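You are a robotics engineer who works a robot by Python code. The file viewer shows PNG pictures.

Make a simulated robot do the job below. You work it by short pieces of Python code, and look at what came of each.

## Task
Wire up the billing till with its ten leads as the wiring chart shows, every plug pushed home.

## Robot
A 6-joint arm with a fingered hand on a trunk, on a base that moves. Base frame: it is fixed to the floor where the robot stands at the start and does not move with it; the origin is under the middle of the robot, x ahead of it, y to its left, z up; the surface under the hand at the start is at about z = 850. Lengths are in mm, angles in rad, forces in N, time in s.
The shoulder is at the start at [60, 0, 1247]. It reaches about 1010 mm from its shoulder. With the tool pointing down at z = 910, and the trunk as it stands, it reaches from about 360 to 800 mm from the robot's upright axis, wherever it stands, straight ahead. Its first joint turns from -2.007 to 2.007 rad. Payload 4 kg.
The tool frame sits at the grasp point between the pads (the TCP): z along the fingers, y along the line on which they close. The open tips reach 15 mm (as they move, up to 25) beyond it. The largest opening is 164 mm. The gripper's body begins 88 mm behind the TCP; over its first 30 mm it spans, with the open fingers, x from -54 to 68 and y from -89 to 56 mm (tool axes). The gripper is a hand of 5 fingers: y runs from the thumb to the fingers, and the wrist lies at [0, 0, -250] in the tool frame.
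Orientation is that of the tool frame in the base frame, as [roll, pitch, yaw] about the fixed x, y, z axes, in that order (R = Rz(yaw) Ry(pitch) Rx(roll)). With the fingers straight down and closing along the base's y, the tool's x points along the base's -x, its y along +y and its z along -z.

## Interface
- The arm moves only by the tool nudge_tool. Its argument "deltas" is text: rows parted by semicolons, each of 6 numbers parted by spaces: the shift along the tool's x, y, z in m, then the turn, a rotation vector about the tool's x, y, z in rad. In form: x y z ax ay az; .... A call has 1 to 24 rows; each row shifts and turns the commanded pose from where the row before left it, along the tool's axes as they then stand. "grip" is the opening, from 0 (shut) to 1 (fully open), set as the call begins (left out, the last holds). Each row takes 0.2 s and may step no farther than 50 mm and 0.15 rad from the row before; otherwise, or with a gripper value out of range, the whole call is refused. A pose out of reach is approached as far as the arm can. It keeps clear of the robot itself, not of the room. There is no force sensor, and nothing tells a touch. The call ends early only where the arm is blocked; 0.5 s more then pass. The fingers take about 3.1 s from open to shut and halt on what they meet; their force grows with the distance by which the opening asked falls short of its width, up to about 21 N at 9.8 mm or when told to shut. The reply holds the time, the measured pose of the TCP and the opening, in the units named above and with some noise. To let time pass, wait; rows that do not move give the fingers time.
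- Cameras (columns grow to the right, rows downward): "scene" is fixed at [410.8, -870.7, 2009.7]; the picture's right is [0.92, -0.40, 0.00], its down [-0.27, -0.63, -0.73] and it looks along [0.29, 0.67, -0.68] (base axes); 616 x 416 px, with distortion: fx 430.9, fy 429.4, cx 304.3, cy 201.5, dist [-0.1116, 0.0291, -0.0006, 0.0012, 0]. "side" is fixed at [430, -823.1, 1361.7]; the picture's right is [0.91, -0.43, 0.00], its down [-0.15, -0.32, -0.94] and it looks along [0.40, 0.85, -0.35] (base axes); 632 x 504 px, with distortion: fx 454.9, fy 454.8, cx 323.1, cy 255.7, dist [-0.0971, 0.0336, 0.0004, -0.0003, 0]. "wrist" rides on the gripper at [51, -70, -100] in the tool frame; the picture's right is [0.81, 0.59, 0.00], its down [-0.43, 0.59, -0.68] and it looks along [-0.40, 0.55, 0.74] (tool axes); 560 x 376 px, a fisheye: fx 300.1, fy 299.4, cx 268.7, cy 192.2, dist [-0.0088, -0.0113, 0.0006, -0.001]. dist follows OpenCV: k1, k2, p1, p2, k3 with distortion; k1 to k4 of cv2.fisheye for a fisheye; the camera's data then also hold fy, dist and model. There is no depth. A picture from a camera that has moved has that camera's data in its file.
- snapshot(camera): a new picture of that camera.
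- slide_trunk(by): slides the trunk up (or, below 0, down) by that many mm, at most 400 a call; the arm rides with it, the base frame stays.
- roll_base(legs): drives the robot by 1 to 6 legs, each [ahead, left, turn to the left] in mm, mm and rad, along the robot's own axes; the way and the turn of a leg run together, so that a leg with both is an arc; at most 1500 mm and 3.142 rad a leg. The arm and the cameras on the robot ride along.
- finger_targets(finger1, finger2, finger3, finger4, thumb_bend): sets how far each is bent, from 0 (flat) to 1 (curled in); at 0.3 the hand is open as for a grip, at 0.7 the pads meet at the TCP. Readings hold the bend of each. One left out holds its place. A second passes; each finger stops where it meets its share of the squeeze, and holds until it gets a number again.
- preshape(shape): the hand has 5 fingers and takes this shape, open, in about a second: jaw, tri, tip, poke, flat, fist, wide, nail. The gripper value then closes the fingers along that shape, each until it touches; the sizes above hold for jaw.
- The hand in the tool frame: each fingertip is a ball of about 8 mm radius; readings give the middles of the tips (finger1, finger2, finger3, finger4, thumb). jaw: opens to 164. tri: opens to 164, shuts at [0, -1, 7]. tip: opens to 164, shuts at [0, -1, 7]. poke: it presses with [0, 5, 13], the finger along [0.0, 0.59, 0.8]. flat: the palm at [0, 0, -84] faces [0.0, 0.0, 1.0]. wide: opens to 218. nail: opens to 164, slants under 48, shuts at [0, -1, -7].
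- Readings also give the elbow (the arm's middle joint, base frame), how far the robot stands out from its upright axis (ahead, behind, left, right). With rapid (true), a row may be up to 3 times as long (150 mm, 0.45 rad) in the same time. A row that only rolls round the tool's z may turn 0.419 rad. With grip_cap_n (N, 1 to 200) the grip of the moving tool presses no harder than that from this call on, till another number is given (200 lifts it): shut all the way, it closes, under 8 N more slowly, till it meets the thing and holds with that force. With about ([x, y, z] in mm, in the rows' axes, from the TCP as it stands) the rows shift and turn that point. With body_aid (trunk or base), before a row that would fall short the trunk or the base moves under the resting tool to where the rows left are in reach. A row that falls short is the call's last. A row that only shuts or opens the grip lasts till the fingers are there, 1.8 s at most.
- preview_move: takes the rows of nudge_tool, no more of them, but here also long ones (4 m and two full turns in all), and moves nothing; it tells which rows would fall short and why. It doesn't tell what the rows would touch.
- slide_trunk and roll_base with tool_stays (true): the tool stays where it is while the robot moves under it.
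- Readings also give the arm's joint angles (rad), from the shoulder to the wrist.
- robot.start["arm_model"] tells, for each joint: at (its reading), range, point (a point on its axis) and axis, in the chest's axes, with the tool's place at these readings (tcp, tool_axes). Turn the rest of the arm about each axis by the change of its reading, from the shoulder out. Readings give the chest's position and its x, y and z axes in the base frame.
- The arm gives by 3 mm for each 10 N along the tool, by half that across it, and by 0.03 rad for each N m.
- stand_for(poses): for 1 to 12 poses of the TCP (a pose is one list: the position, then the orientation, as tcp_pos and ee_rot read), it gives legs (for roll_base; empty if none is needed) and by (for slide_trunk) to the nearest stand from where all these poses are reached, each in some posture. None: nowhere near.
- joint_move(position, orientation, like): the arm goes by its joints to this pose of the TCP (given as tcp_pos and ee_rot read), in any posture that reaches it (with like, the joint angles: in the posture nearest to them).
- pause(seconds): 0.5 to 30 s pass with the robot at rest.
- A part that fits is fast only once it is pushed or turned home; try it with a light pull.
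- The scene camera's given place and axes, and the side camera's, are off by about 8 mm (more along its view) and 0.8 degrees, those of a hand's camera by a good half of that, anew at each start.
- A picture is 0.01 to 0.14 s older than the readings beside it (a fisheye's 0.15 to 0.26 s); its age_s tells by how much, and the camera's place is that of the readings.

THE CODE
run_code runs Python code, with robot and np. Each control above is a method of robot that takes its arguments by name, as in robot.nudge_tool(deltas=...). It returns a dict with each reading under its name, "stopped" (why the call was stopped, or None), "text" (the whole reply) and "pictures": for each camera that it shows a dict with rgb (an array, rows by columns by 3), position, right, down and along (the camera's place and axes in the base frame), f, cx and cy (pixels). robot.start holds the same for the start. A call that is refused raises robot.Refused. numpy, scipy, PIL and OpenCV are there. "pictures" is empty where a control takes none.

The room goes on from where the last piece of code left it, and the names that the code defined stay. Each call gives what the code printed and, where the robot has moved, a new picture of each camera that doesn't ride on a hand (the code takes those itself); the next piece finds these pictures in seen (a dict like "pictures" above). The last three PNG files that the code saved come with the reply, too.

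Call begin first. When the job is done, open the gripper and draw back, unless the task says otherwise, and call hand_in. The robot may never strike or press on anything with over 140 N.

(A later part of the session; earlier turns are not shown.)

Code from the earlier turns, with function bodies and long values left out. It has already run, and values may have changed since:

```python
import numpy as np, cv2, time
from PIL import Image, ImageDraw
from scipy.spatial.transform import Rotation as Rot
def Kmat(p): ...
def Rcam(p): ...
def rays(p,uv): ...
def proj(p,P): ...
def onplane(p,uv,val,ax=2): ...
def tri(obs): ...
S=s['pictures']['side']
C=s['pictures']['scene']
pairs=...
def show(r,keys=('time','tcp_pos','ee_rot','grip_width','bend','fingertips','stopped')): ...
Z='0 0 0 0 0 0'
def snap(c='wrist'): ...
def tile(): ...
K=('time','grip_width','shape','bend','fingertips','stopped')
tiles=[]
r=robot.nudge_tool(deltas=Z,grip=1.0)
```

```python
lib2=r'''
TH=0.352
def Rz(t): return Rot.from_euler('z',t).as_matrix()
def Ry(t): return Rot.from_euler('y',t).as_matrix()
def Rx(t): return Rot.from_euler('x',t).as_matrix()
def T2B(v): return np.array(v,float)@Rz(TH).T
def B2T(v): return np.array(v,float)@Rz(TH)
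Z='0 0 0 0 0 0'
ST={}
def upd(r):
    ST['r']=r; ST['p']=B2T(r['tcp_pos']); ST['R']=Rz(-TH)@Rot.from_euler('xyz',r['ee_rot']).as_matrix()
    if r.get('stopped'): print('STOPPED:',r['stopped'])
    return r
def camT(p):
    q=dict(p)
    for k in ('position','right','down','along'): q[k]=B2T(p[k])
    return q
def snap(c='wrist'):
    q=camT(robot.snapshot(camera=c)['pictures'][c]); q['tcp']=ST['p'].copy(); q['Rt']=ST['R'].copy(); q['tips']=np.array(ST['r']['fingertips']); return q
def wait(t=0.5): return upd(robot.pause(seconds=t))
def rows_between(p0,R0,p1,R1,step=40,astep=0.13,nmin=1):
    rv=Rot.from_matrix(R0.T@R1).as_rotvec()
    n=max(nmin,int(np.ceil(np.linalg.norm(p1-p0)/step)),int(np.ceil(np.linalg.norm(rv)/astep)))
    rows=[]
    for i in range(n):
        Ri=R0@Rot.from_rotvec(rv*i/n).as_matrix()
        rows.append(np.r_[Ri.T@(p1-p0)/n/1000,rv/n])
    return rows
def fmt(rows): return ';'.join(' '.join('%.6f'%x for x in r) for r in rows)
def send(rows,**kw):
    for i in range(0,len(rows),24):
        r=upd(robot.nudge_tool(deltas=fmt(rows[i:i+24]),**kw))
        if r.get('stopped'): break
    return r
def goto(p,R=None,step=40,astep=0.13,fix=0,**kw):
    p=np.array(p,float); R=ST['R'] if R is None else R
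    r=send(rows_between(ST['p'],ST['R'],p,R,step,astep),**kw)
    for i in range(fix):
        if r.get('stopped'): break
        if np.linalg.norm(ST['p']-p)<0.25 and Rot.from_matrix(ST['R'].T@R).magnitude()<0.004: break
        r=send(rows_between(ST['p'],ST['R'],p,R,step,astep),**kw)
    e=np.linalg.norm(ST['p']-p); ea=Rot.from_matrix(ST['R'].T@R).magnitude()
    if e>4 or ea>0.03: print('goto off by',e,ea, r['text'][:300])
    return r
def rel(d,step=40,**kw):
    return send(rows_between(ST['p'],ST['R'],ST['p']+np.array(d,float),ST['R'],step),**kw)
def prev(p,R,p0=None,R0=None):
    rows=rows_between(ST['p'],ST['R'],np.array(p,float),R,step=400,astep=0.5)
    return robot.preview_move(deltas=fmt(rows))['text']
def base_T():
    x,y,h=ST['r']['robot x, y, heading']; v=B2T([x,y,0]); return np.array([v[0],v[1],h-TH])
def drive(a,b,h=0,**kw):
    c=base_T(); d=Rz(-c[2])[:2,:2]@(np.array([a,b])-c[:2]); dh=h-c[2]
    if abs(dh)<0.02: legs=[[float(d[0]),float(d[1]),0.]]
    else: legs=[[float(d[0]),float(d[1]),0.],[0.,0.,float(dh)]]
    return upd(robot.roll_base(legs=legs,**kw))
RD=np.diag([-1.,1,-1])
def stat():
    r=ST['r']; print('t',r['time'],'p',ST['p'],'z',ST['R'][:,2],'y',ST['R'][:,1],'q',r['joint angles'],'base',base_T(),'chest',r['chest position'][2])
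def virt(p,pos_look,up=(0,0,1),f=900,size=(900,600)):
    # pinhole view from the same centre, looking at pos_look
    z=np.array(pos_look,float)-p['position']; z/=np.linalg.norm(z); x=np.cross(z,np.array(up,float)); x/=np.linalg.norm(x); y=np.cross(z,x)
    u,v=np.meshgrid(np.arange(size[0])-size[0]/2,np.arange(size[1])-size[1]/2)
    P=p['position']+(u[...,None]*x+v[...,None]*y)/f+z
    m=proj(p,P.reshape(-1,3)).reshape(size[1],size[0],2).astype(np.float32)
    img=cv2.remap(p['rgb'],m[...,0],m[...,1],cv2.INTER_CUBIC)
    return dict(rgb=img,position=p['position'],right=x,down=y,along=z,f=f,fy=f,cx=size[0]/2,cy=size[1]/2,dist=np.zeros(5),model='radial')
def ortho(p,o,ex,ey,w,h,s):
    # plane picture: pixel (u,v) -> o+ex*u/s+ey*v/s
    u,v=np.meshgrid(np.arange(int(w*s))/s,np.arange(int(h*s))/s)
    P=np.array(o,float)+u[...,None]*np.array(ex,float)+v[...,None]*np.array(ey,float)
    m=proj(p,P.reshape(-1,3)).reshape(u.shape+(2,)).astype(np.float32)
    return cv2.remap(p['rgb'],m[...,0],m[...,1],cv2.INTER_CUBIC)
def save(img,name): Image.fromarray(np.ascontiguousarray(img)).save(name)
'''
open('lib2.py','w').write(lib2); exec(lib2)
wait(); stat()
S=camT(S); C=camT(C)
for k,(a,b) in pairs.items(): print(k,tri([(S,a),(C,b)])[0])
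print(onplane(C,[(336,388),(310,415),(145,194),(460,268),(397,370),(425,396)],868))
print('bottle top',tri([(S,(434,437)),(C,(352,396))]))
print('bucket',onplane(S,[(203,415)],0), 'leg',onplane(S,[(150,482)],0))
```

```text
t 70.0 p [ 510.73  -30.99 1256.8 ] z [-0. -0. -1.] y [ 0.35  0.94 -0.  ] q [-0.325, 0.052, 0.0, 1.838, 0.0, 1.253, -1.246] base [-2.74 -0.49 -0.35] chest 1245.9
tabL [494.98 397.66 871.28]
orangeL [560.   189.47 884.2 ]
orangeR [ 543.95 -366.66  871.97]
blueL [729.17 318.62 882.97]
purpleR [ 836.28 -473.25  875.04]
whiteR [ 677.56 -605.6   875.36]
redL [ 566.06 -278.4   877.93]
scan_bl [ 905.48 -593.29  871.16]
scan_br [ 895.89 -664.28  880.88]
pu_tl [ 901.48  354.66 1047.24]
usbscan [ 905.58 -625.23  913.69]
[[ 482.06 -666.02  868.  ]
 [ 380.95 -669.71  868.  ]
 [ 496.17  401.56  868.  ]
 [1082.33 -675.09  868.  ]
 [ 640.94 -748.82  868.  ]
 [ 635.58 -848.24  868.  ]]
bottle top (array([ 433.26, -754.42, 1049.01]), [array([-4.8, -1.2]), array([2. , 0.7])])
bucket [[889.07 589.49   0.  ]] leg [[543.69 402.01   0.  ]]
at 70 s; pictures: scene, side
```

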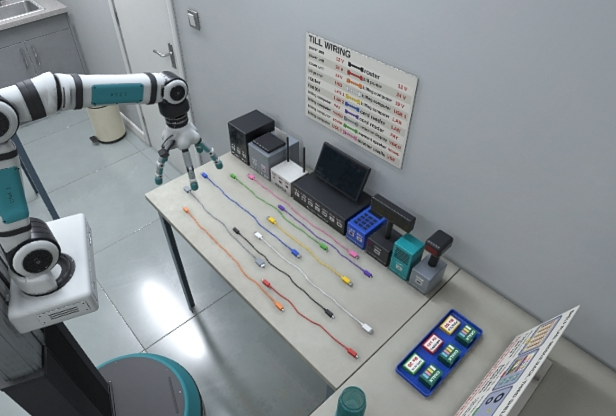

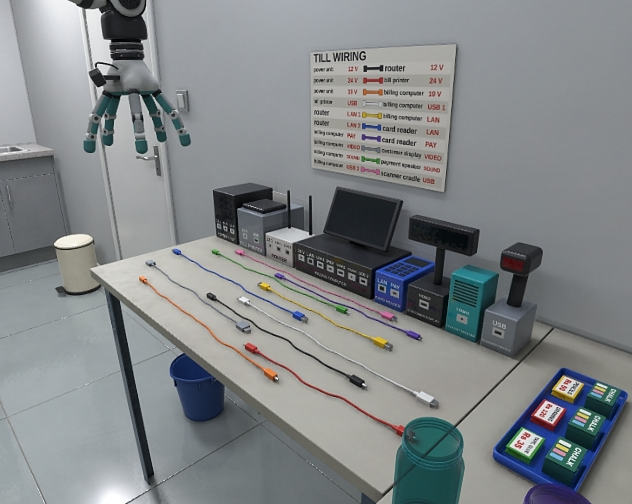

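```python
r=drive(120,-130,0); stat(); print(r['text'])
```

```text
t 72.7 p [ 613.69   18.45 1256.3 ] z [-0.   -0.01 -1.  ] y [-0.01  1.   -0.01] q [-0.325, 0.052, 0.0, 1.838, -0.002, 1.253, -1.244] base [ 124.82 -129.16    0.01] chest 1245.7
time: 72.7
tcp_pos: [569.7, 228.9, 1256.3]
ee_rot: [-3.136, -0.002, -2.783]
grip_width: 163.7
shape: jaw
bend: [0.3, 0.3, 0.3, 0.3, 0.3]
fingertips: [[85.1, -27.7, 5.6], [53.5, 72.1, 6.7], [-51.9, 73.2, 6.9], [-86.1, -28.2, 5.8], [-0.3, -91.6, 6.9]]
joint angles: [-0.325, 0.052, 0.0, 1.838, -0.002, 1.253, -1.244]
elbow: [260.5, -24.1, 1598.5]
trunk travel left (down, up): [-775.0, 215.0]
robot x, y, heading: [161.7, -78.2, 0.36]
stands out: [587.0, 341.0, 317.0, 308.0]
chest position: [160.9, -79.3, 1245.7]
chest axes: [[0.9367, 0.3501, -0.0007], [-0.3501, 0.9367, -0.0015], [0.0001, 0.0017, 1.0]]
at 73 s; pictures: scene, side
```

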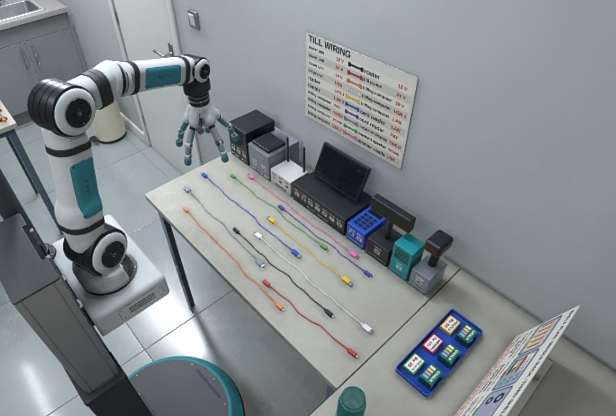

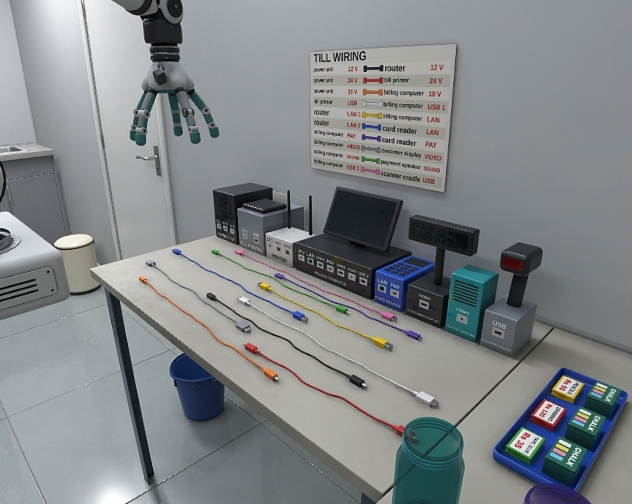

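```python
def Rlook(tilt,yaw=0):  # camera looks along +a (turned by yaw), tool tilted forward by tilt
    return Rz(np.radians(yaw))@Ry(-np.radians(tilt))@Rz(-np.radians(54))@RD
R=Rlook(20); print(R@np.array([-.40,.55,.74]), R@np.array([51,-70,-100]))
print(prev([740,-130,1000],R))
goto([700,-130,1120],R); stat()
goto([740,-130,1000],R); stat()
wait(); p=snap(); V=[p]
save(cv2.resize(p['rgb'][::-1,::-1],None,fx=2,fy=2,interpolation=cv2.INTER_CUBIC),'w.png')
```

```text
[ 0.89 -0.   -0.46] [-115.59    0.11   64.35]
every row is in reach
fingertips at the last pose, as now bent (base frame): [[660.0, 159.0, 970.0], [736.0, 222.0, 1003.0], [821.0, 163.0, 1024.0], [796.0, 62.0, 1004.0], [695.0, 60.0, 968.0]]
t 74.8 p [ 700.64 -130.57 1121.  ] z [ 0.34 -0.   -0.94] y [0.76 0.58 0.28] q [0.003, 0.164, 0.0, 2.11, -0.002, 0.517, -0.621] base [ 124.82 -129.16    0.01] chest 1246.9
t 76.1 p [ 738.9  -130.24  999.7 ] z [ 0.34  0.   -0.94] y [0.76 0.59 0.27] q [0.005, 0.487, 0.0, 2.028, 0.005, 0.281, -0.641] base [ 124.92 -129.19    0.01] chest 1246.8
at 77 s; pictures: scene, side, w.png
```

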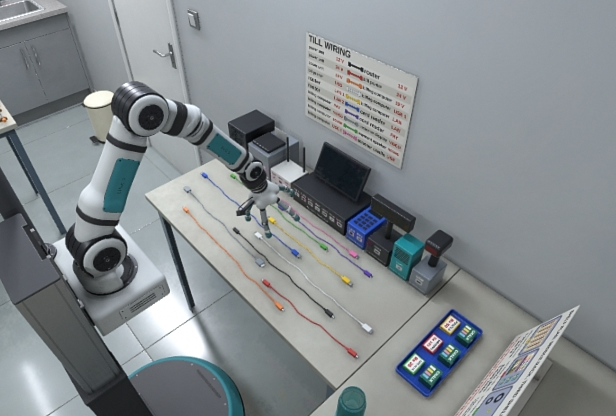

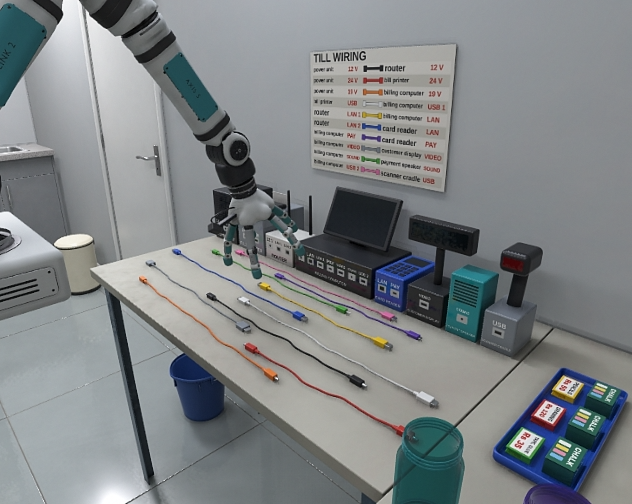

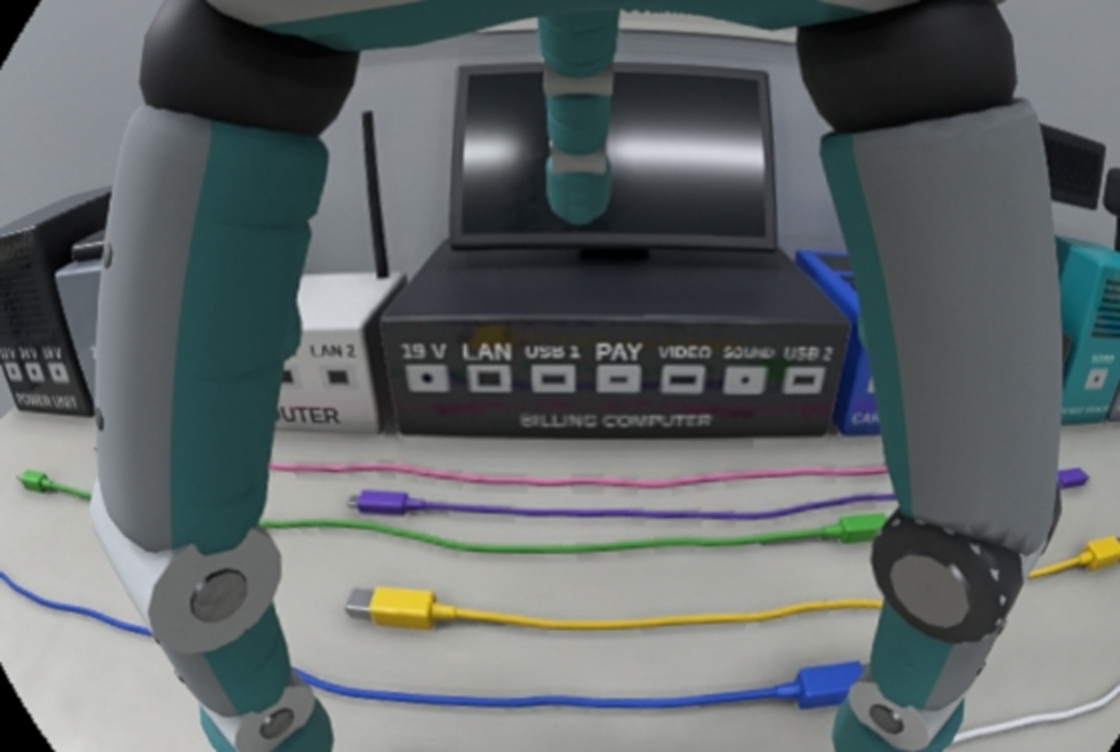

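```python
imgs=[]
for b in [-130,10,140,280]:
    goto([775,b,970],Rlook(20,0 if b<200 else 5)); wait(); p=snap(); V.append(p); stat()
    imgs.append(p['rgb'][::-1,::-1][60:330,130:450])
save(cv2.resize(np.vstack([np.hstack(imgs[::-1][:2]),np.hstack(imgs[::-1][2:])]),None,fx=2,fy=2,interpolation=cv2.INTER_CUBIC),'w1.png')
imgs=[]
for b in [-230,-340,-460,-570]:
    goto([775,b,970],Rlook(20,0 if b>-500 else -5)); wait(); p=snap(); V.append(p); stat()
    imgs.append(p['rgb'][::-1,::-1][60:330,130:450])
save(cv2.resize(np.vstack([np.hstack(imgs[:2]),np.hstack(imgs[2:])]),None,fx=2,fy=2,interpolation=cv2.INTER_CUBIC),'w2.png')
```

```text
t 77.9 p [ 773.14 -132.16  970.4 ] z [ 0.34  0.   -0.94] y [0.76 0.58 0.28] q [0.01, 0.616, 0.0, 1.904, 0.021, 0.271, -0.649] base [ 124.92 -129.19    0.01] chest 1246.8
t 79.6 p [775.83  10.03 970.8 ] z [ 0.34 -0.   -0.94] y [0.76 0.58 0.28] q [-0.264, 0.654, 0.0, 1.831, -0.281, 0.33, -0.105] base [ 124.82 -129.16    0.01] chest 1246.2
t 81.3 p [776.4  141.81 970.  ] z [ 0.35 -0.01 -0.94] y [0.76 0.59 0.28] q [-0.489, 0.752, 0.0, 1.648, -0.391, 0.457, 0.188] base [ 124.82 -129.16    0.01] chest 1246.2
t 83.0 p [771.45 278.29 968.6 ] z [ 0.34  0.03 -0.94] y [0.71 0.65 0.28] q [-0.667, 0.913, 0.0, 1.34, -0.321, 0.618, 0.197] base [ 124.82 -129.16    0.01] chest 1246.5
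goto off by 4.139609844092921 0.003665041005930803 time: 86.6
tcp_pos: [809.2, 54.4, 968.7]
ee_rot: [2.854, 0.203, 2.525]
grip_width: 163.7
shape: jaw
bend: [0.3, 0.3, 0.3, 0.3, 0.3]
fingertips: [[86.1, -27.5, 6.1], [53.5, 72.1, 6.7], [-51.9, 73.2, 6.9], [-86.1, -28.2, 5.8], [-0.3, -91.6, 6.9]]
joint angles: [0.195, 0.644, 0.0, 1.855, 0.222, 0.305, 
t 87.1 p [ 778.43 -227.96  968.8 ] z [ 0.34  0.   -0.94] y [0.76 0.59 0.28] q [0.195, 0.644, 0.0, 1.855, 0.222, 0.305, -1.023] base [ 124.92 -129.19    0.01] chest 1245.5
t 88.8 p [ 774.19 -341.03  970.  ] z [ 0.34 -0.   -0.94] y [0.76 0.58 0.28] q [0.398, 0.696, 0.0, 1.751, 0.344, 0.389, -1.314] base [ 124.82 -129.16    0.01] chest 1245.5
t 90.5 p [ 775.66 -460.89  972.5 ] z [ 0.34 -0.   -0.94] y [0.76 0.59 0.27] q [0.583, 0.815, 0.0, 1.525, 0.375, 0.534, -1.503] base [ 124.82 -129.16    0.01] chest 1246.6
t 92.7 p [ 774.98 -571.22  969.4 ] z [ 0.34 -0.03 -0.94] y [0.81 0.52 0.28] q [0.714, 0.977, 0.0, 1.222, 0.328, 0.679, -1.484] base [ 124.92 -129.19    0.01] chest 1246.4
at 93 s; pictures: scene, side, w1.png, w2.png
```

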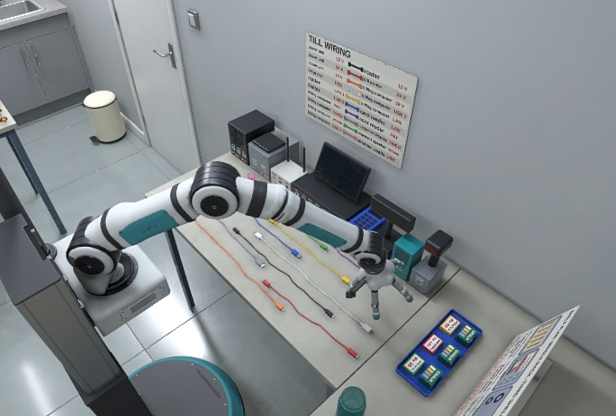

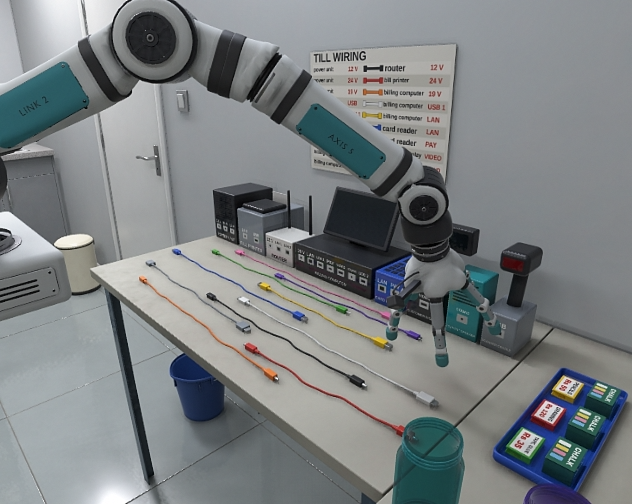

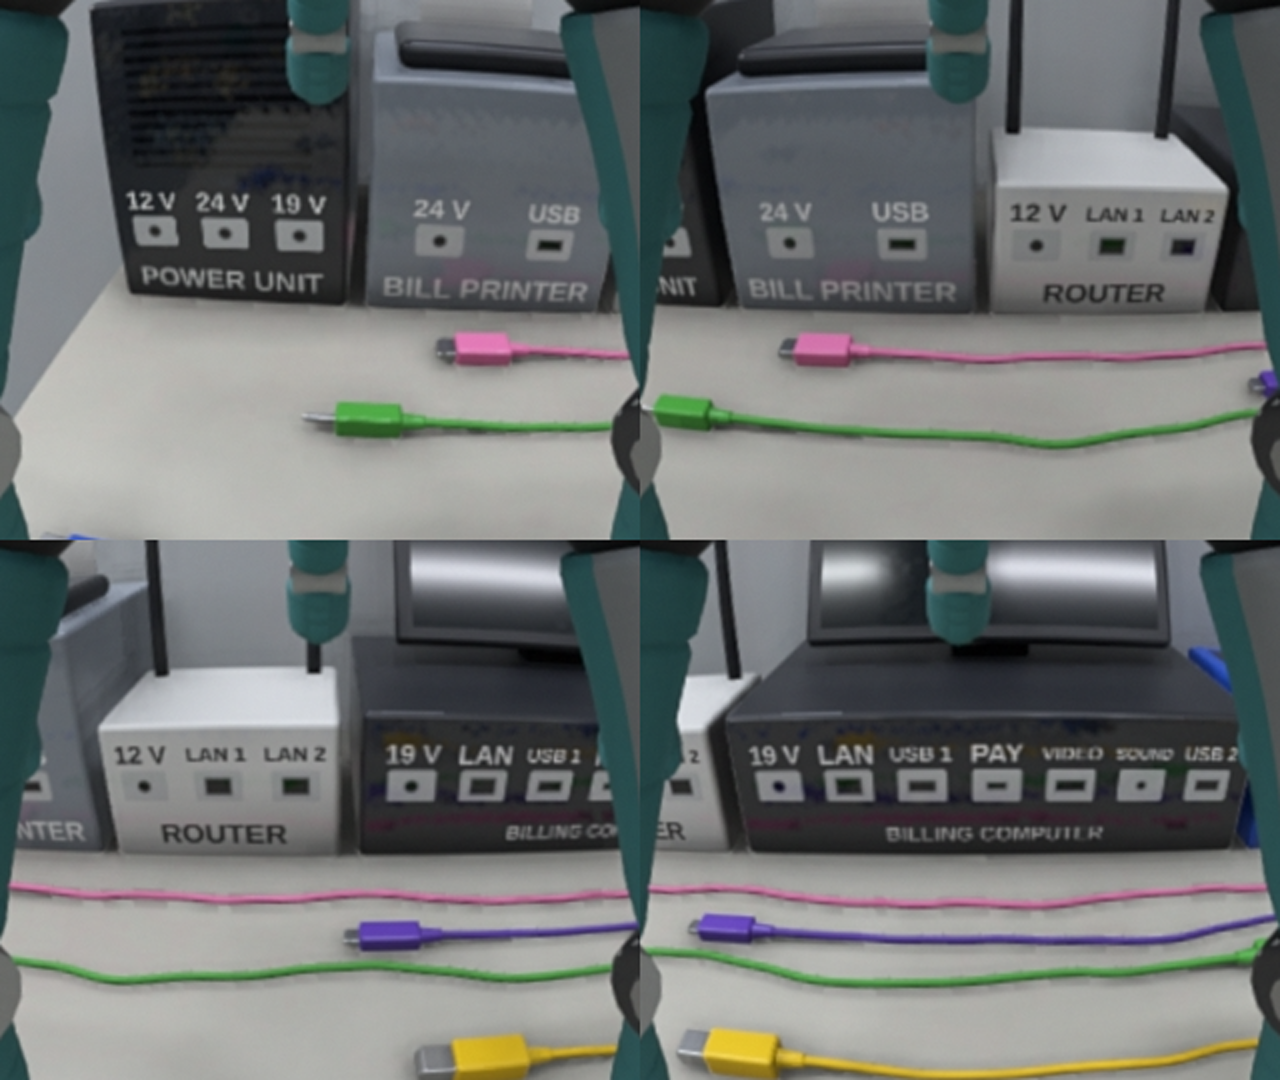

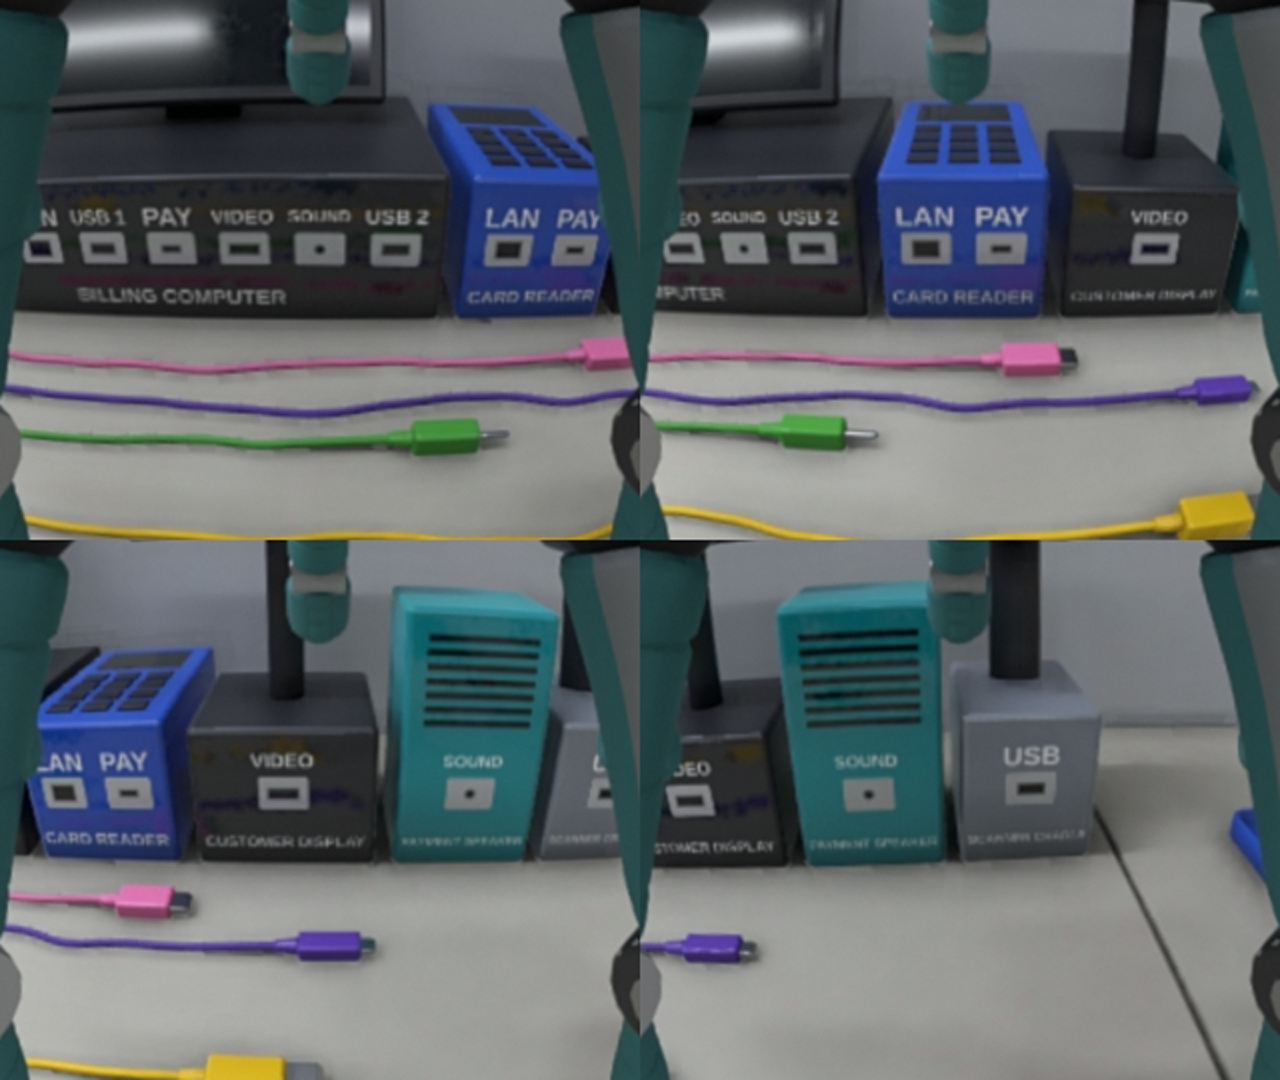

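```python
goto([760,-300,1000],Rlook(20,0))
poses=[([770,-200,965],Rlook(15,25)),([770,-60,965],Rlook(15,-25)),([780,-130,950],Rlook(5,0)),([760,-130,960],Rx(0.3)@Rlook(20,0)),([760,-130,960],Rx(-0.3)@Rlook(20,0)),([790,-130,1050],Rlook(0,0)),([700,-130,960],Rlook(10,10))]
for P,R in poses:
    tips=np.array(ST['r']['fingertips'])@R.T+P
    print(tips[:,0].max(),tips[:,2].min())
    goto(P,R,fix=1); wait(0.6); V.append(snap()); print(ST['r']['joint angles'])
ims=[ortho(p,[903,380,980],[0,-1,0],[0,0,-1],1080,130,1.2) for p in V[:9]]
save(np.vstack(ims),'o.png')
```

```text
849.7284645740315 939.2007178583681
[0.188, 0.674, 0.0, 1.791, 0.33, 0.48, -1.529]
850.6057342598766 939.2007178583681
[-0.176, 0.672, 0.0, 1.794, -0.325, 0.475, 0.258]
869.9860383130292 936.6828655443541
[0.002, 0.763, 0.0, 1.646, -0.007, 0.641, -0.618]
846.6748917185733 913.6667638641339
[0.145, 0.649, 0.0, 1.923, 0.963, 0.408, -1.58]
846.6748917185733 914.910470430516
[-0.133, 0.642, 0.0, 1.929, -0.941, 0.405, 0.304]
879.7260985822255 1043.1
[0.005, 0.67, 0.0, 1.503, 0.007, 0.97, -0.628]
788.0202659742607 940.3670825230213
[0.021, 0.555, 0.0, 2.014, 0.091, 0.396, -0.901]
at 114 s; pictures: scene, side, o.png
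```

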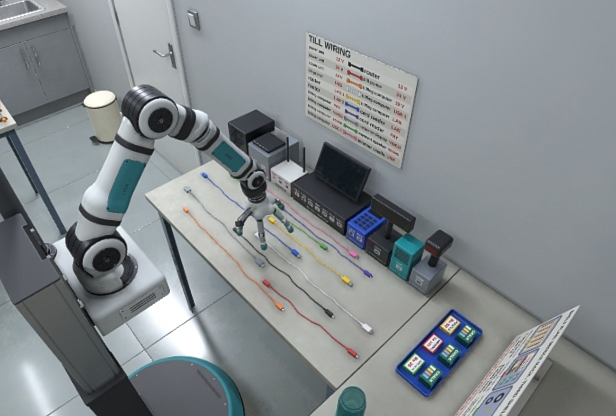

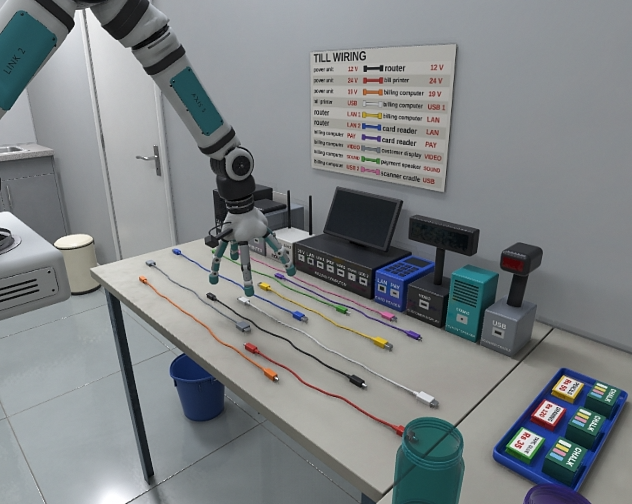

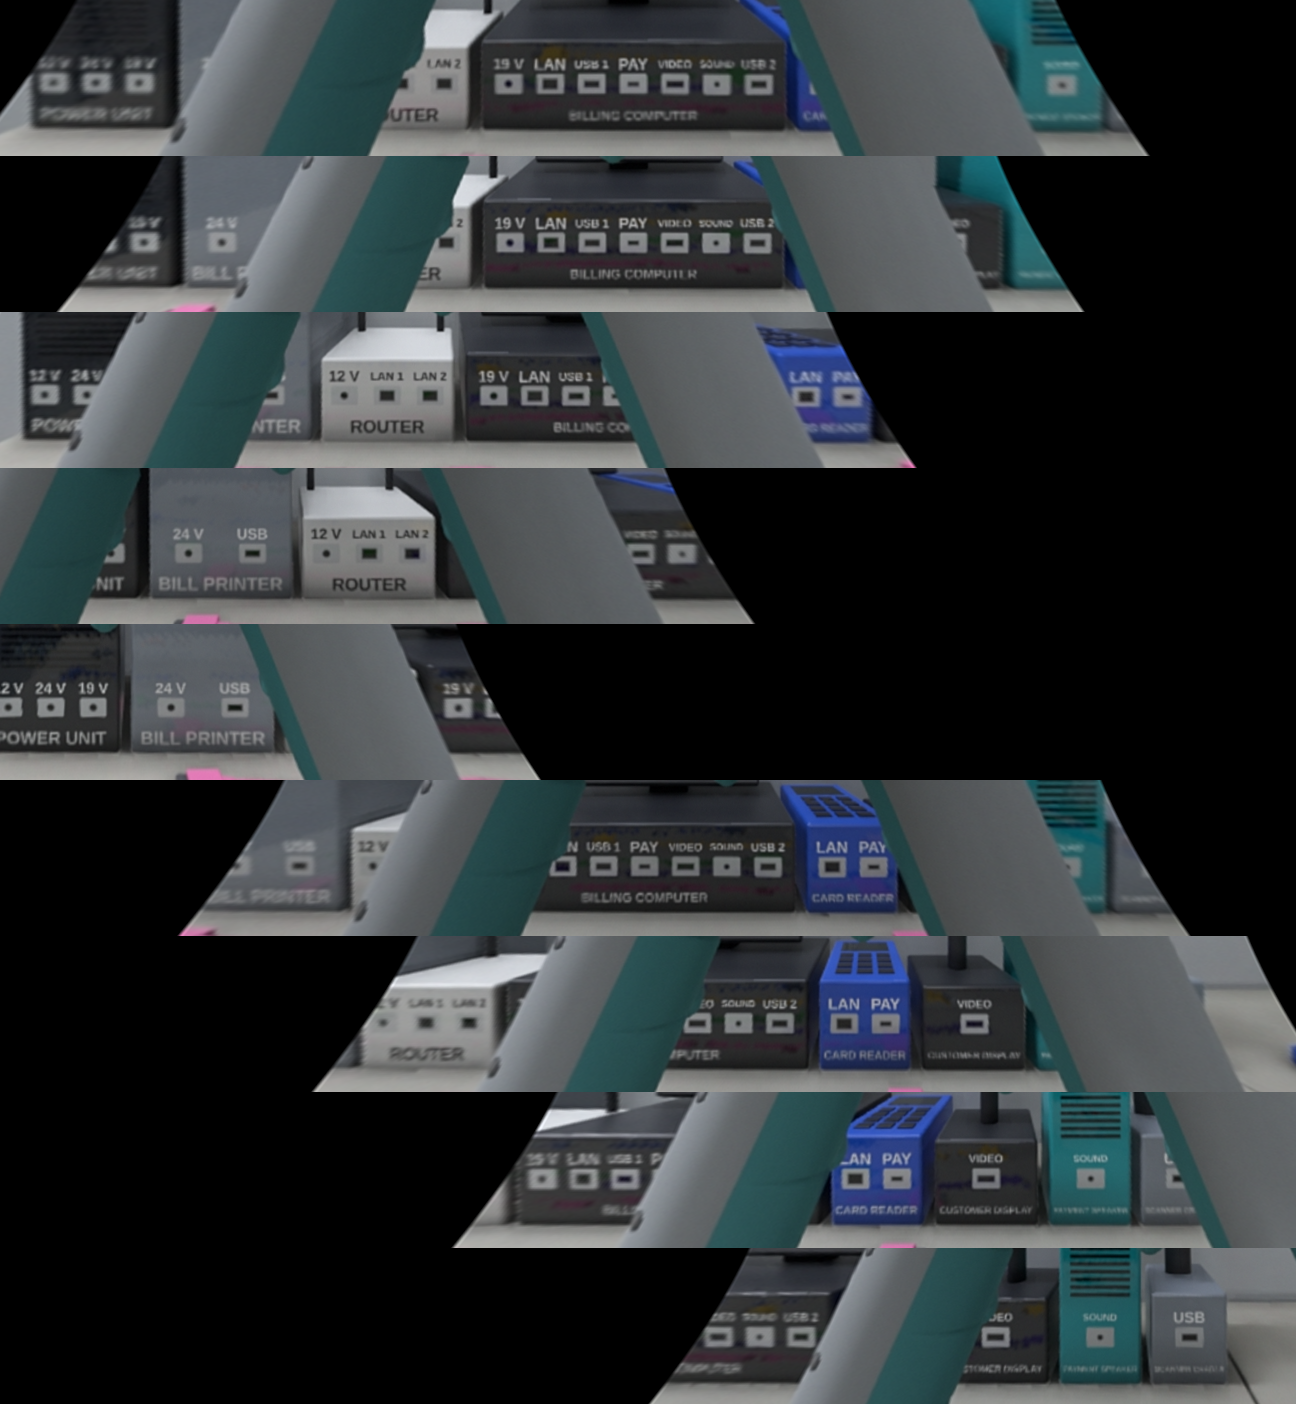

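```python
names=['pu12','pu24','pu19','pr24','prUSB','ro12','roL1','roL2','c19','cLAN','cUSB1','cPAY','cVID','cSND','cUSB2','crLAN','crPAY','dVID','sSND','scUSB']
picks={0:dict(pu12=(54,83),pu24=(96,83),pu19=(139,83),roL2=(444,83),c19=(508,83),cLAN=(550,83),cUSB1=(591,83),cPAY=(633,84),cVID=(675,84),cSND=(717,84),cUSB2=(759,84),sSND=(1062,85)),
1:dict(pu19=(144,242),pr24=(221,242),c19=(510,243),cLAN=(551,243),cUSB1=(592,243),cPAY=(633,243),cVID=(674,243),cSND=(716,243),cUSB2=(758,243)),
2:dict(pu12=(44,394),ro12=(344,395),roL1=(387,395),roL2=(430,395),c19=(493,396),cLAN=(534,396),cUSB1=(575,396),crLAN=(806,397),crPAY=(848,397)),
3:dict(pr24=(188,553),prUSB=(252,553),ro12=(326,553),roL1=(369,553),roL2=(412,553)),
4:dict(pu12=(8,707),pu24=(50,707),pu19=(93,707),pr24=(171,707),prUSB=(235,707),c19=(458,708)),
5:dict(prUSB=(299,866),cUSB1=(603,866),cPAY=(644,866),cVID=(685,866),cSND=(726,866),cUSB2=(768,866),crLAN=(832,866),crPAY=(874,867)),
6:dict(cSND=(738,1023),cUSB2=(780,1023),crLAN=(844,1024),crPAY=(886,1024),dVID=(974,1024),roL1=(426,1023),roL2=(469,1023)),
7:dict(crLAN=(855,1179),crPAY=(897,1179),dVID=(986,1179),sSND=(1090,1179),cUSB1=(624,1179)),
8:dict(dVID=(995,1337),sSND=(1100,1337),scUSB=(1189,1337),cUSB2=(801,1337))}
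PORT={}
for n in names:
    ob=[(V[i],proj(V[i],[903,380-d[n][0]/1.2,980-(d[n][1]-156*i)/1.2])[0]) for i,d in picks.items() if n in d]
    if len(ob)>1: X,e=tri(ob); print(n,X,np.abs(e).max())
    else: X=onplane(ob[0][0],ob[0][1],PORT['sSND'][0],0)[0]; print(n,X)
    PORT[n]=X
```

```text
pu12 [934.35 386.46 894.72] 0.6
pu24 [933.84 346.89 894.55] 0.6
pu19 [932.84 306.43 894.39] 1.2
pr24 [931.79 233.27 894.82] 1.3
prUSB [932.27 173.49 894.46] 1.3
ro12 [934.22 103.99 894.04] 0.6
roL1 [930.32  63.86 895.09] 1.4
roL2 [930.32  23.88 895.26] 1.3
c19 [932.25 -34.96 894.26] 1.5
cLAN [930.03 -73.48 895.15] 1.4
cUSB1 [ 926.83 -111.1   896.24] 1.1
cPAY [ 928.89 -149.16  894.86] 0.6
cVID [ 928.52 -187.09  895.06] 0.6
cSND [ 926.87 -224.96  895.7 ] 0.8
cUSB2 [ 925.96 -263.09  895.69] 1.4
crLAN [ 925.89 -321.4   895.87] 1.1
crPAY [ 925.69 -359.6   895.75] 1.0
dVID [ 924.1  -439.88  895.51] 0.7
sSND [ 924.61 -534.63  895.86] 1.3
scUSB [ 924.61 -615.43  894.45]
at 114 s; pictures: none, as the robot has not moved
```

```python
from scipy.optimize import least_squares
from scipy import ndimage as ndi
def holecentre(p,X,s=6,w=24,h=20):
    uv=proj(p,X)[0]
    if not(15<uv[0]<545 and 15<uv[1]<361): return None
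    d=X-p['position']; 
    if d[0]/np.linalg.norm(d)<0.62: return None
    o=X+np.array([0,w/2,h/2]); im=ortho(p,o,[0,-1,0],[0,0,-1],w,h,s).astype(float)
    g=im.mean(2); 
    ring=np.r_[g[int(3.5*s):int(5*s),4*s:-4*s].ravel(),g[-int(5*s):-int(3.5*s),4*s:-4*s].ravel()]
    hi=np.percentile(g,80); c=g[int(h/2*s)-3*s:int(h/2*s)+3*s,int(w/2*s)-3*s:int(w/2*s)+3*s]; lo=c.min()
    if hi-lo<35: return None
    m=g<(hi*0.6+lo*0.4); L,n=ndi.label(m); iy,ix=np.unravel_index(c.argmin(),c.shape); l=L[iy+int(h/2*s)-3*s,ix+int(w/2*s)-3*s]
    M=L==l
    if M[0].any() or M[-1].any() or M[:,0].any() or M[:,-1].any(): return None
    wgt=np.clip((hi*0.8+lo*0.2-g)/((hi-lo)*0.4),0,1)*ndi.binary_dilation(M,iterations=4)
    cy,cx=ndi.center_of_mass(wgt)
    Y=o+np.array([0,-cx/s,-cy/s]); ys,xs=np.where(M)
    return proj(p,Y)[0],((np.ptp(xs)+1)/s,(np.ptp(ys)+1)/s),im.astype(np.uint8)
obs=[]
for i,p in enumerate(V):
    for j,n in enumerate(names):
        h=holecentre(p,PORT[n])
        if h is not None: obs.append((i,j,h[0],h[1]))
print(len(obs))
def corr(p,x):
    q=dict(p); R=Rcam(p); q['position']=p['position']+R@x[:3]; R2=R@Rot.from_rotvec(x[3:6]).as_matrix()
    q['right'],q['down'],q['along']=R2.T; return q
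def res(x):
    Q=[corr(p,x[:6]*[1,1,1,.001,.001,.001]) for p in V]; P=x[6:].reshape(-1,3)
    return np.r_[np.concatenate([proj(Q[i],P[j])[0]-uv for i,j,uv,_ in obs]),x[:3]/4*0.3,x[3:6]/8*0.3]
x0=np.r_[np.zeros(6),np.array([PORT[n] for n in names]).ravel()]
print(np.std(res(x0)))
sol=least_squares(res,x0,loss='soft_l1',f_scale=0.4); print(sol.x[:6],np.std(sol.fun),np.median(np.abs(sol.fun)))
cov=np.linalg.pinv(sol.jac.T@sol.jac)*0.3**2; print('sd',np.sqrt(np.diag(cov))[:6])
for j,n in enumerate(names):
    print(n,sol.x[6:].reshape(-1,3)[j],sum(o[1]==j for o in obs),np.median([o[3] for o in obs if o[1]==j],0))
e=sol.fun[:-6].reshape(-1,2)
for i in range(len(V)):
    k=[o[0]==i for o in obs]; print(i,sum(k),e[k].mean(0),e[k].std(0))
```

```text
105
0.8598171692533781
[-0.3   4.46  5.51  5.69 -3.28  3.85] 0.42684321620057275 0.2629768386630076
sd [0.51 0.73 0.38 1.94 1.28 0.48]
pu12 [938.89 384.97 896.09] 1 [6.83 6.83]
pu24 [933.31 343.91 898.71] 1 [6.67 6.83]
pu19 [937.32 305.55 896.41] 1 [6.83 6.67]
pr24 [941.9  232.65 893.37] 2 [6.67 6.75]
prUSB [939.73 172.53 894.  ] 4 [13.67  6.17]
ro12 [940.2  102.77 893.93] 2 [6.92 6.67]
roL1 [937.94  62.79 894.35] 4 [13.67  9.83]
roL2 [937.59  22.73 894.29] 6 [13.83 10.  ]
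c19 [935.51 -36.66 894.79] 10 [6.83 6.75]
cLAN [934.97 -74.57 894.76] 9 [13.83  9.67]
cUSB1 [ 934.6  -112.51  894.85] 11 [13.83  6.33]
cPAY [ 934.27 -150.33  894.76] 10 [10.33  4.5 ]
cVID [ 933.89 -188.23  894.79] 11 [15.67  6.33]
cSND [ 933.31 -226.11  894.85] 11 [4.83 4.83]
cUSB2 [ 932.58 -264.05  895.15] 7 [13.83  6.5 ]
crLAN [ 931.21 -322.62  895.7 ] 4 [13.83  9.83]
crPAY [ 930.81 -360.41  895.88] 3 [10.33  4.33]
dVID [ 930.55 -441.35  895.35] 5 [15.67  6.33]
sSND [ 930.49 -536.19  895.47] 2 [5.   4.83]
scUSB [ 928.14 -616.85  895.5 ] 1 [14.17  6.5 ]
0 8 [ 0.06 -0.72] [0.11 0.09]
1 7 [0.03 0.  ] [0.06 0.07]
2 6 [ 0.45 -1.22] [0.25 0.17]
3 5 [0.02 0.38] [0.24 0.19]
4 5 [-0.04 -0.14] [0.08 0.18]
5 7 [ 0.14 -0.27] [0.18 0.21]
6 6 [ 0.19 -0.  ] [0.14 0.21]
7 4 [-0.16 -0.93] [0.11 0.15]
8 4 [0.03 0.17] [0.09 0.29]
9 8 [-0.3   0.46] [0.46 0.15]
10 7 [-0.32  0.17] [0.11 0.13]
11 6 [-0.4  -0.38] [0.02 0.07]
12 9 [0.23 0.42] [0.15 0.16]
13 9 [0.04 0.32] [0.18 0.1 ]
14 6 [-0.01  0.85] [0.25 0.12]
15 8 [-0.1  -0.27] [0.08 0.08]
at 114 s; pictures: none, as the robot has not moved
```

```python
CAL=sol.x[:6]*[1,1,1,.001,.001,.001]
PP=sol.x[6:].reshape(-1,3)
good=[3,4,5,6,7,8,9,10,11,12,13,14,15,16,17,18]
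k=np.polyfit(PP[good,1],PP[good,0],1); print(k)
dth=-np.arctan(k[0]); Rfix=Rz(dth)   # v_new = v_old@Rfix
TH=TH+dth; print('TH',TH)
PORT={n:PP[j]@Rfix for j,n in enumerate(names)}
def reframe(p):
    q=dict(p)
    for kk in ('position','right','down','along'): q[kk]=p[kk]@Rfix
    if 'tcp' in p: q['tcp']=p['tcp']@Rfix; q['Rt']=Rfix.T@p['Rt']
    return q
Vraw=[reframe(p) for p in V]; V=[corr(p,CAL) for p in Vraw]; S=reframe(S); C=reframe(C)
upd(ST['r'])
def snap(c='wrist'):
    q=camT(robot.snapshot(camera=c)['pictures'][c]); q['tcp']=ST['p'].copy(); q['Rt']=ST['R'].copy(); q['tips']=np.array(ST['r']['fingertips'])
    if c=='wrist':
        raw={k:q[k] for k in ('position','right','down','along')}; q=corr(q,CAL); q['raw']=raw
    return q
for n in names: print(n,PORT[n])
FA=np.mean([PORT[names[j]][0] for j in good]); print(FA)
def grid(img,o2,s,step,flipx=-1,flipy=-1):
    im=Image.fromarray(img); d=ImageDraw.Draw(im); H,W=img.shape[:2]
    for u in np.arange(np.ceil(min(o2[0],o2[0]+flipx*W/s)/step)*step,max(o2[0],o2[0]+flipx*W/s),step):
        x=(u-o2[0])*flipx*s; d.line([x,0,x,8],fill=(255,0,0)); d.text((x+2,8),'%d'%u,fill=(255,0,0))
    for v in np.arange(np.ceil(min(o2[1],o2[1]+flipy*H/s)/step)*step,max(o2[1],o2[1]+flipy*H/s),step):
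        y=(v-o2[1])*flipy*s; d.line([0,y,8,y],fill=(255,0,0)); d.text((10,y-5),'%d'%v,fill=(255,0,0))
    return np.array(im)
a=grid(ortho(V[4],[FA,440,1050],[0,-1,0],[0,0,-1],320,220,3),(440,1050),3,20)
b=grid(ortho(V[1],[FA,30,960],[0,-1,0],[0,0,-1],320,130,3),(30,960),3,20)
save(np.vstack([a,b]),'o.png')
```

```text
[  0.02 937.07]
TH 0.33613530295838484
pu12 [932.67 399.81 896.09]
pu24 [927.73 358.67 898.71]
pu19 [932.36 320.38 896.41]
pr24 [938.1  247.57 893.37]
prUSB [936.87 187.41 894.  ]
ro12 [938.46 117.67 893.93]
roL1 [936.82  77.67 894.35]
roL2 [937.11  37.6  894.29]
c19 [935.98 -21.81 894.79]
cLAN [936.04 -59.73 894.76]
cUSB1 [936.27 -97.67 894.85]
cPAY [ 936.54 -135.49  894.76]
cVID [ 936.76 -173.39  894.79]
cSND [ 936.78 -211.27  894.85]
cUSB2 [ 936.65 -249.22  895.15]
crLAN [ 936.21 -307.8   895.7 ]
crPAY [ 936.41 -345.6   895.88]
dVID [ 937.44 -426.54  895.35]
sSND [ 938.87 -521.36  895.47]
scUSB [ 937.81 -602.05  895.5 ]
936.9555312374314
at 114 s; pictures: o.png
```

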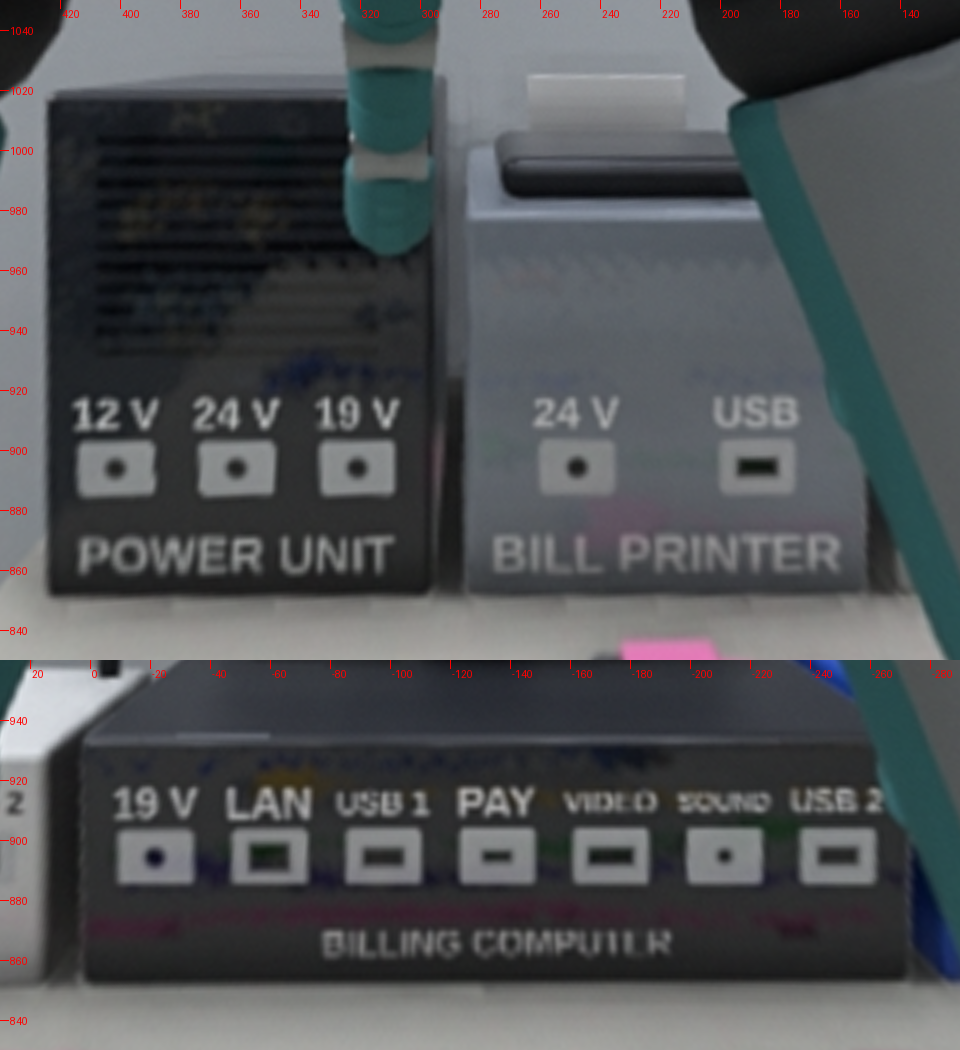

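```python
TZ=852.5
W=[]
for P in ([700,-130,1000],[700,100,1000],[700,280,1000],[700,-330,1000],[700,-520,1000]):
    R=Rlook(-10)
    goto(P,R); wait(0.6); W.append(snap()); print(ST['r']['joint angles'])
def mosaic(views,o,ex,ey,w,h,s):
    u,v=np.meshgrid(np.arange(int(w*s))/s,np.arange(int(h*s))/s)
    P=np.array(o,float)+u[...,None]*np.array(ex,float)+v[...,None]*np.array(ey,float)
    best=np.full(u.shape,1e9); out=np.zeros(u.shape+(3,),np.uint8)
    for p in views:
        m=proj(p,P.reshape(-1,3)).reshape(u.shape+(2,)).astype(np.float32)
        im=cv2.remap(p['rgb'],m[...,0],m[...,1],cv2.INTER_CUBIC)
        sc=np.abs(m[...,0]-269)+1e3*((m[...,1]<1)|(m[...,1]>262))
        k=sc<best; out[k]=im[k]; best[k]=sc[k]
    return out
save(grid(mosaic(W,[960,450,TZ+6],[0,-1,0],[-1,0,0],1130,480,1.4),(450,960),1.4,50),'o.png')
```

```text
[0.03, 0.644, 0.0, 1.712, 0.003, 0.96, -0.639]
[-0.368, 0.744, 0.0, 1.532, 0.08, 1.03, -0.286]
[-0.607, 0.997, 0.0, 1.072, 0.112, 1.216, -0.045]
goto off by 4.1552690261954455 0.0032641227776641596 time: 123.8
tcp_pos: [771.8, -83.6, 1002.0]
ee_rot: [-3.001, -0.1, 2.526]
grip_width: 163.7
shape: jaw
bend: [0.3, 0.3, 0.3, 0.3, 0.3]
fingertips: [[86.1, -27.5, 6.1], [53.2, 72.7, 7.7], [-51.9, 73.2, 6.9], [-86.1, -28.2, 5.8], [-0.3, -91.6, 6.9]]
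joint angles: [0.374, 0.721, 0.0, 1.569, -0.07, 1.01
[0.374, 0.719, 0.0, 1.571, -0.072, 1.011, -0.935]
[0.635, 0.953, 0.0, 1.145, -0.105, 1.189, -1.196]
at 126 s; pictures: scene, side, o.png
```

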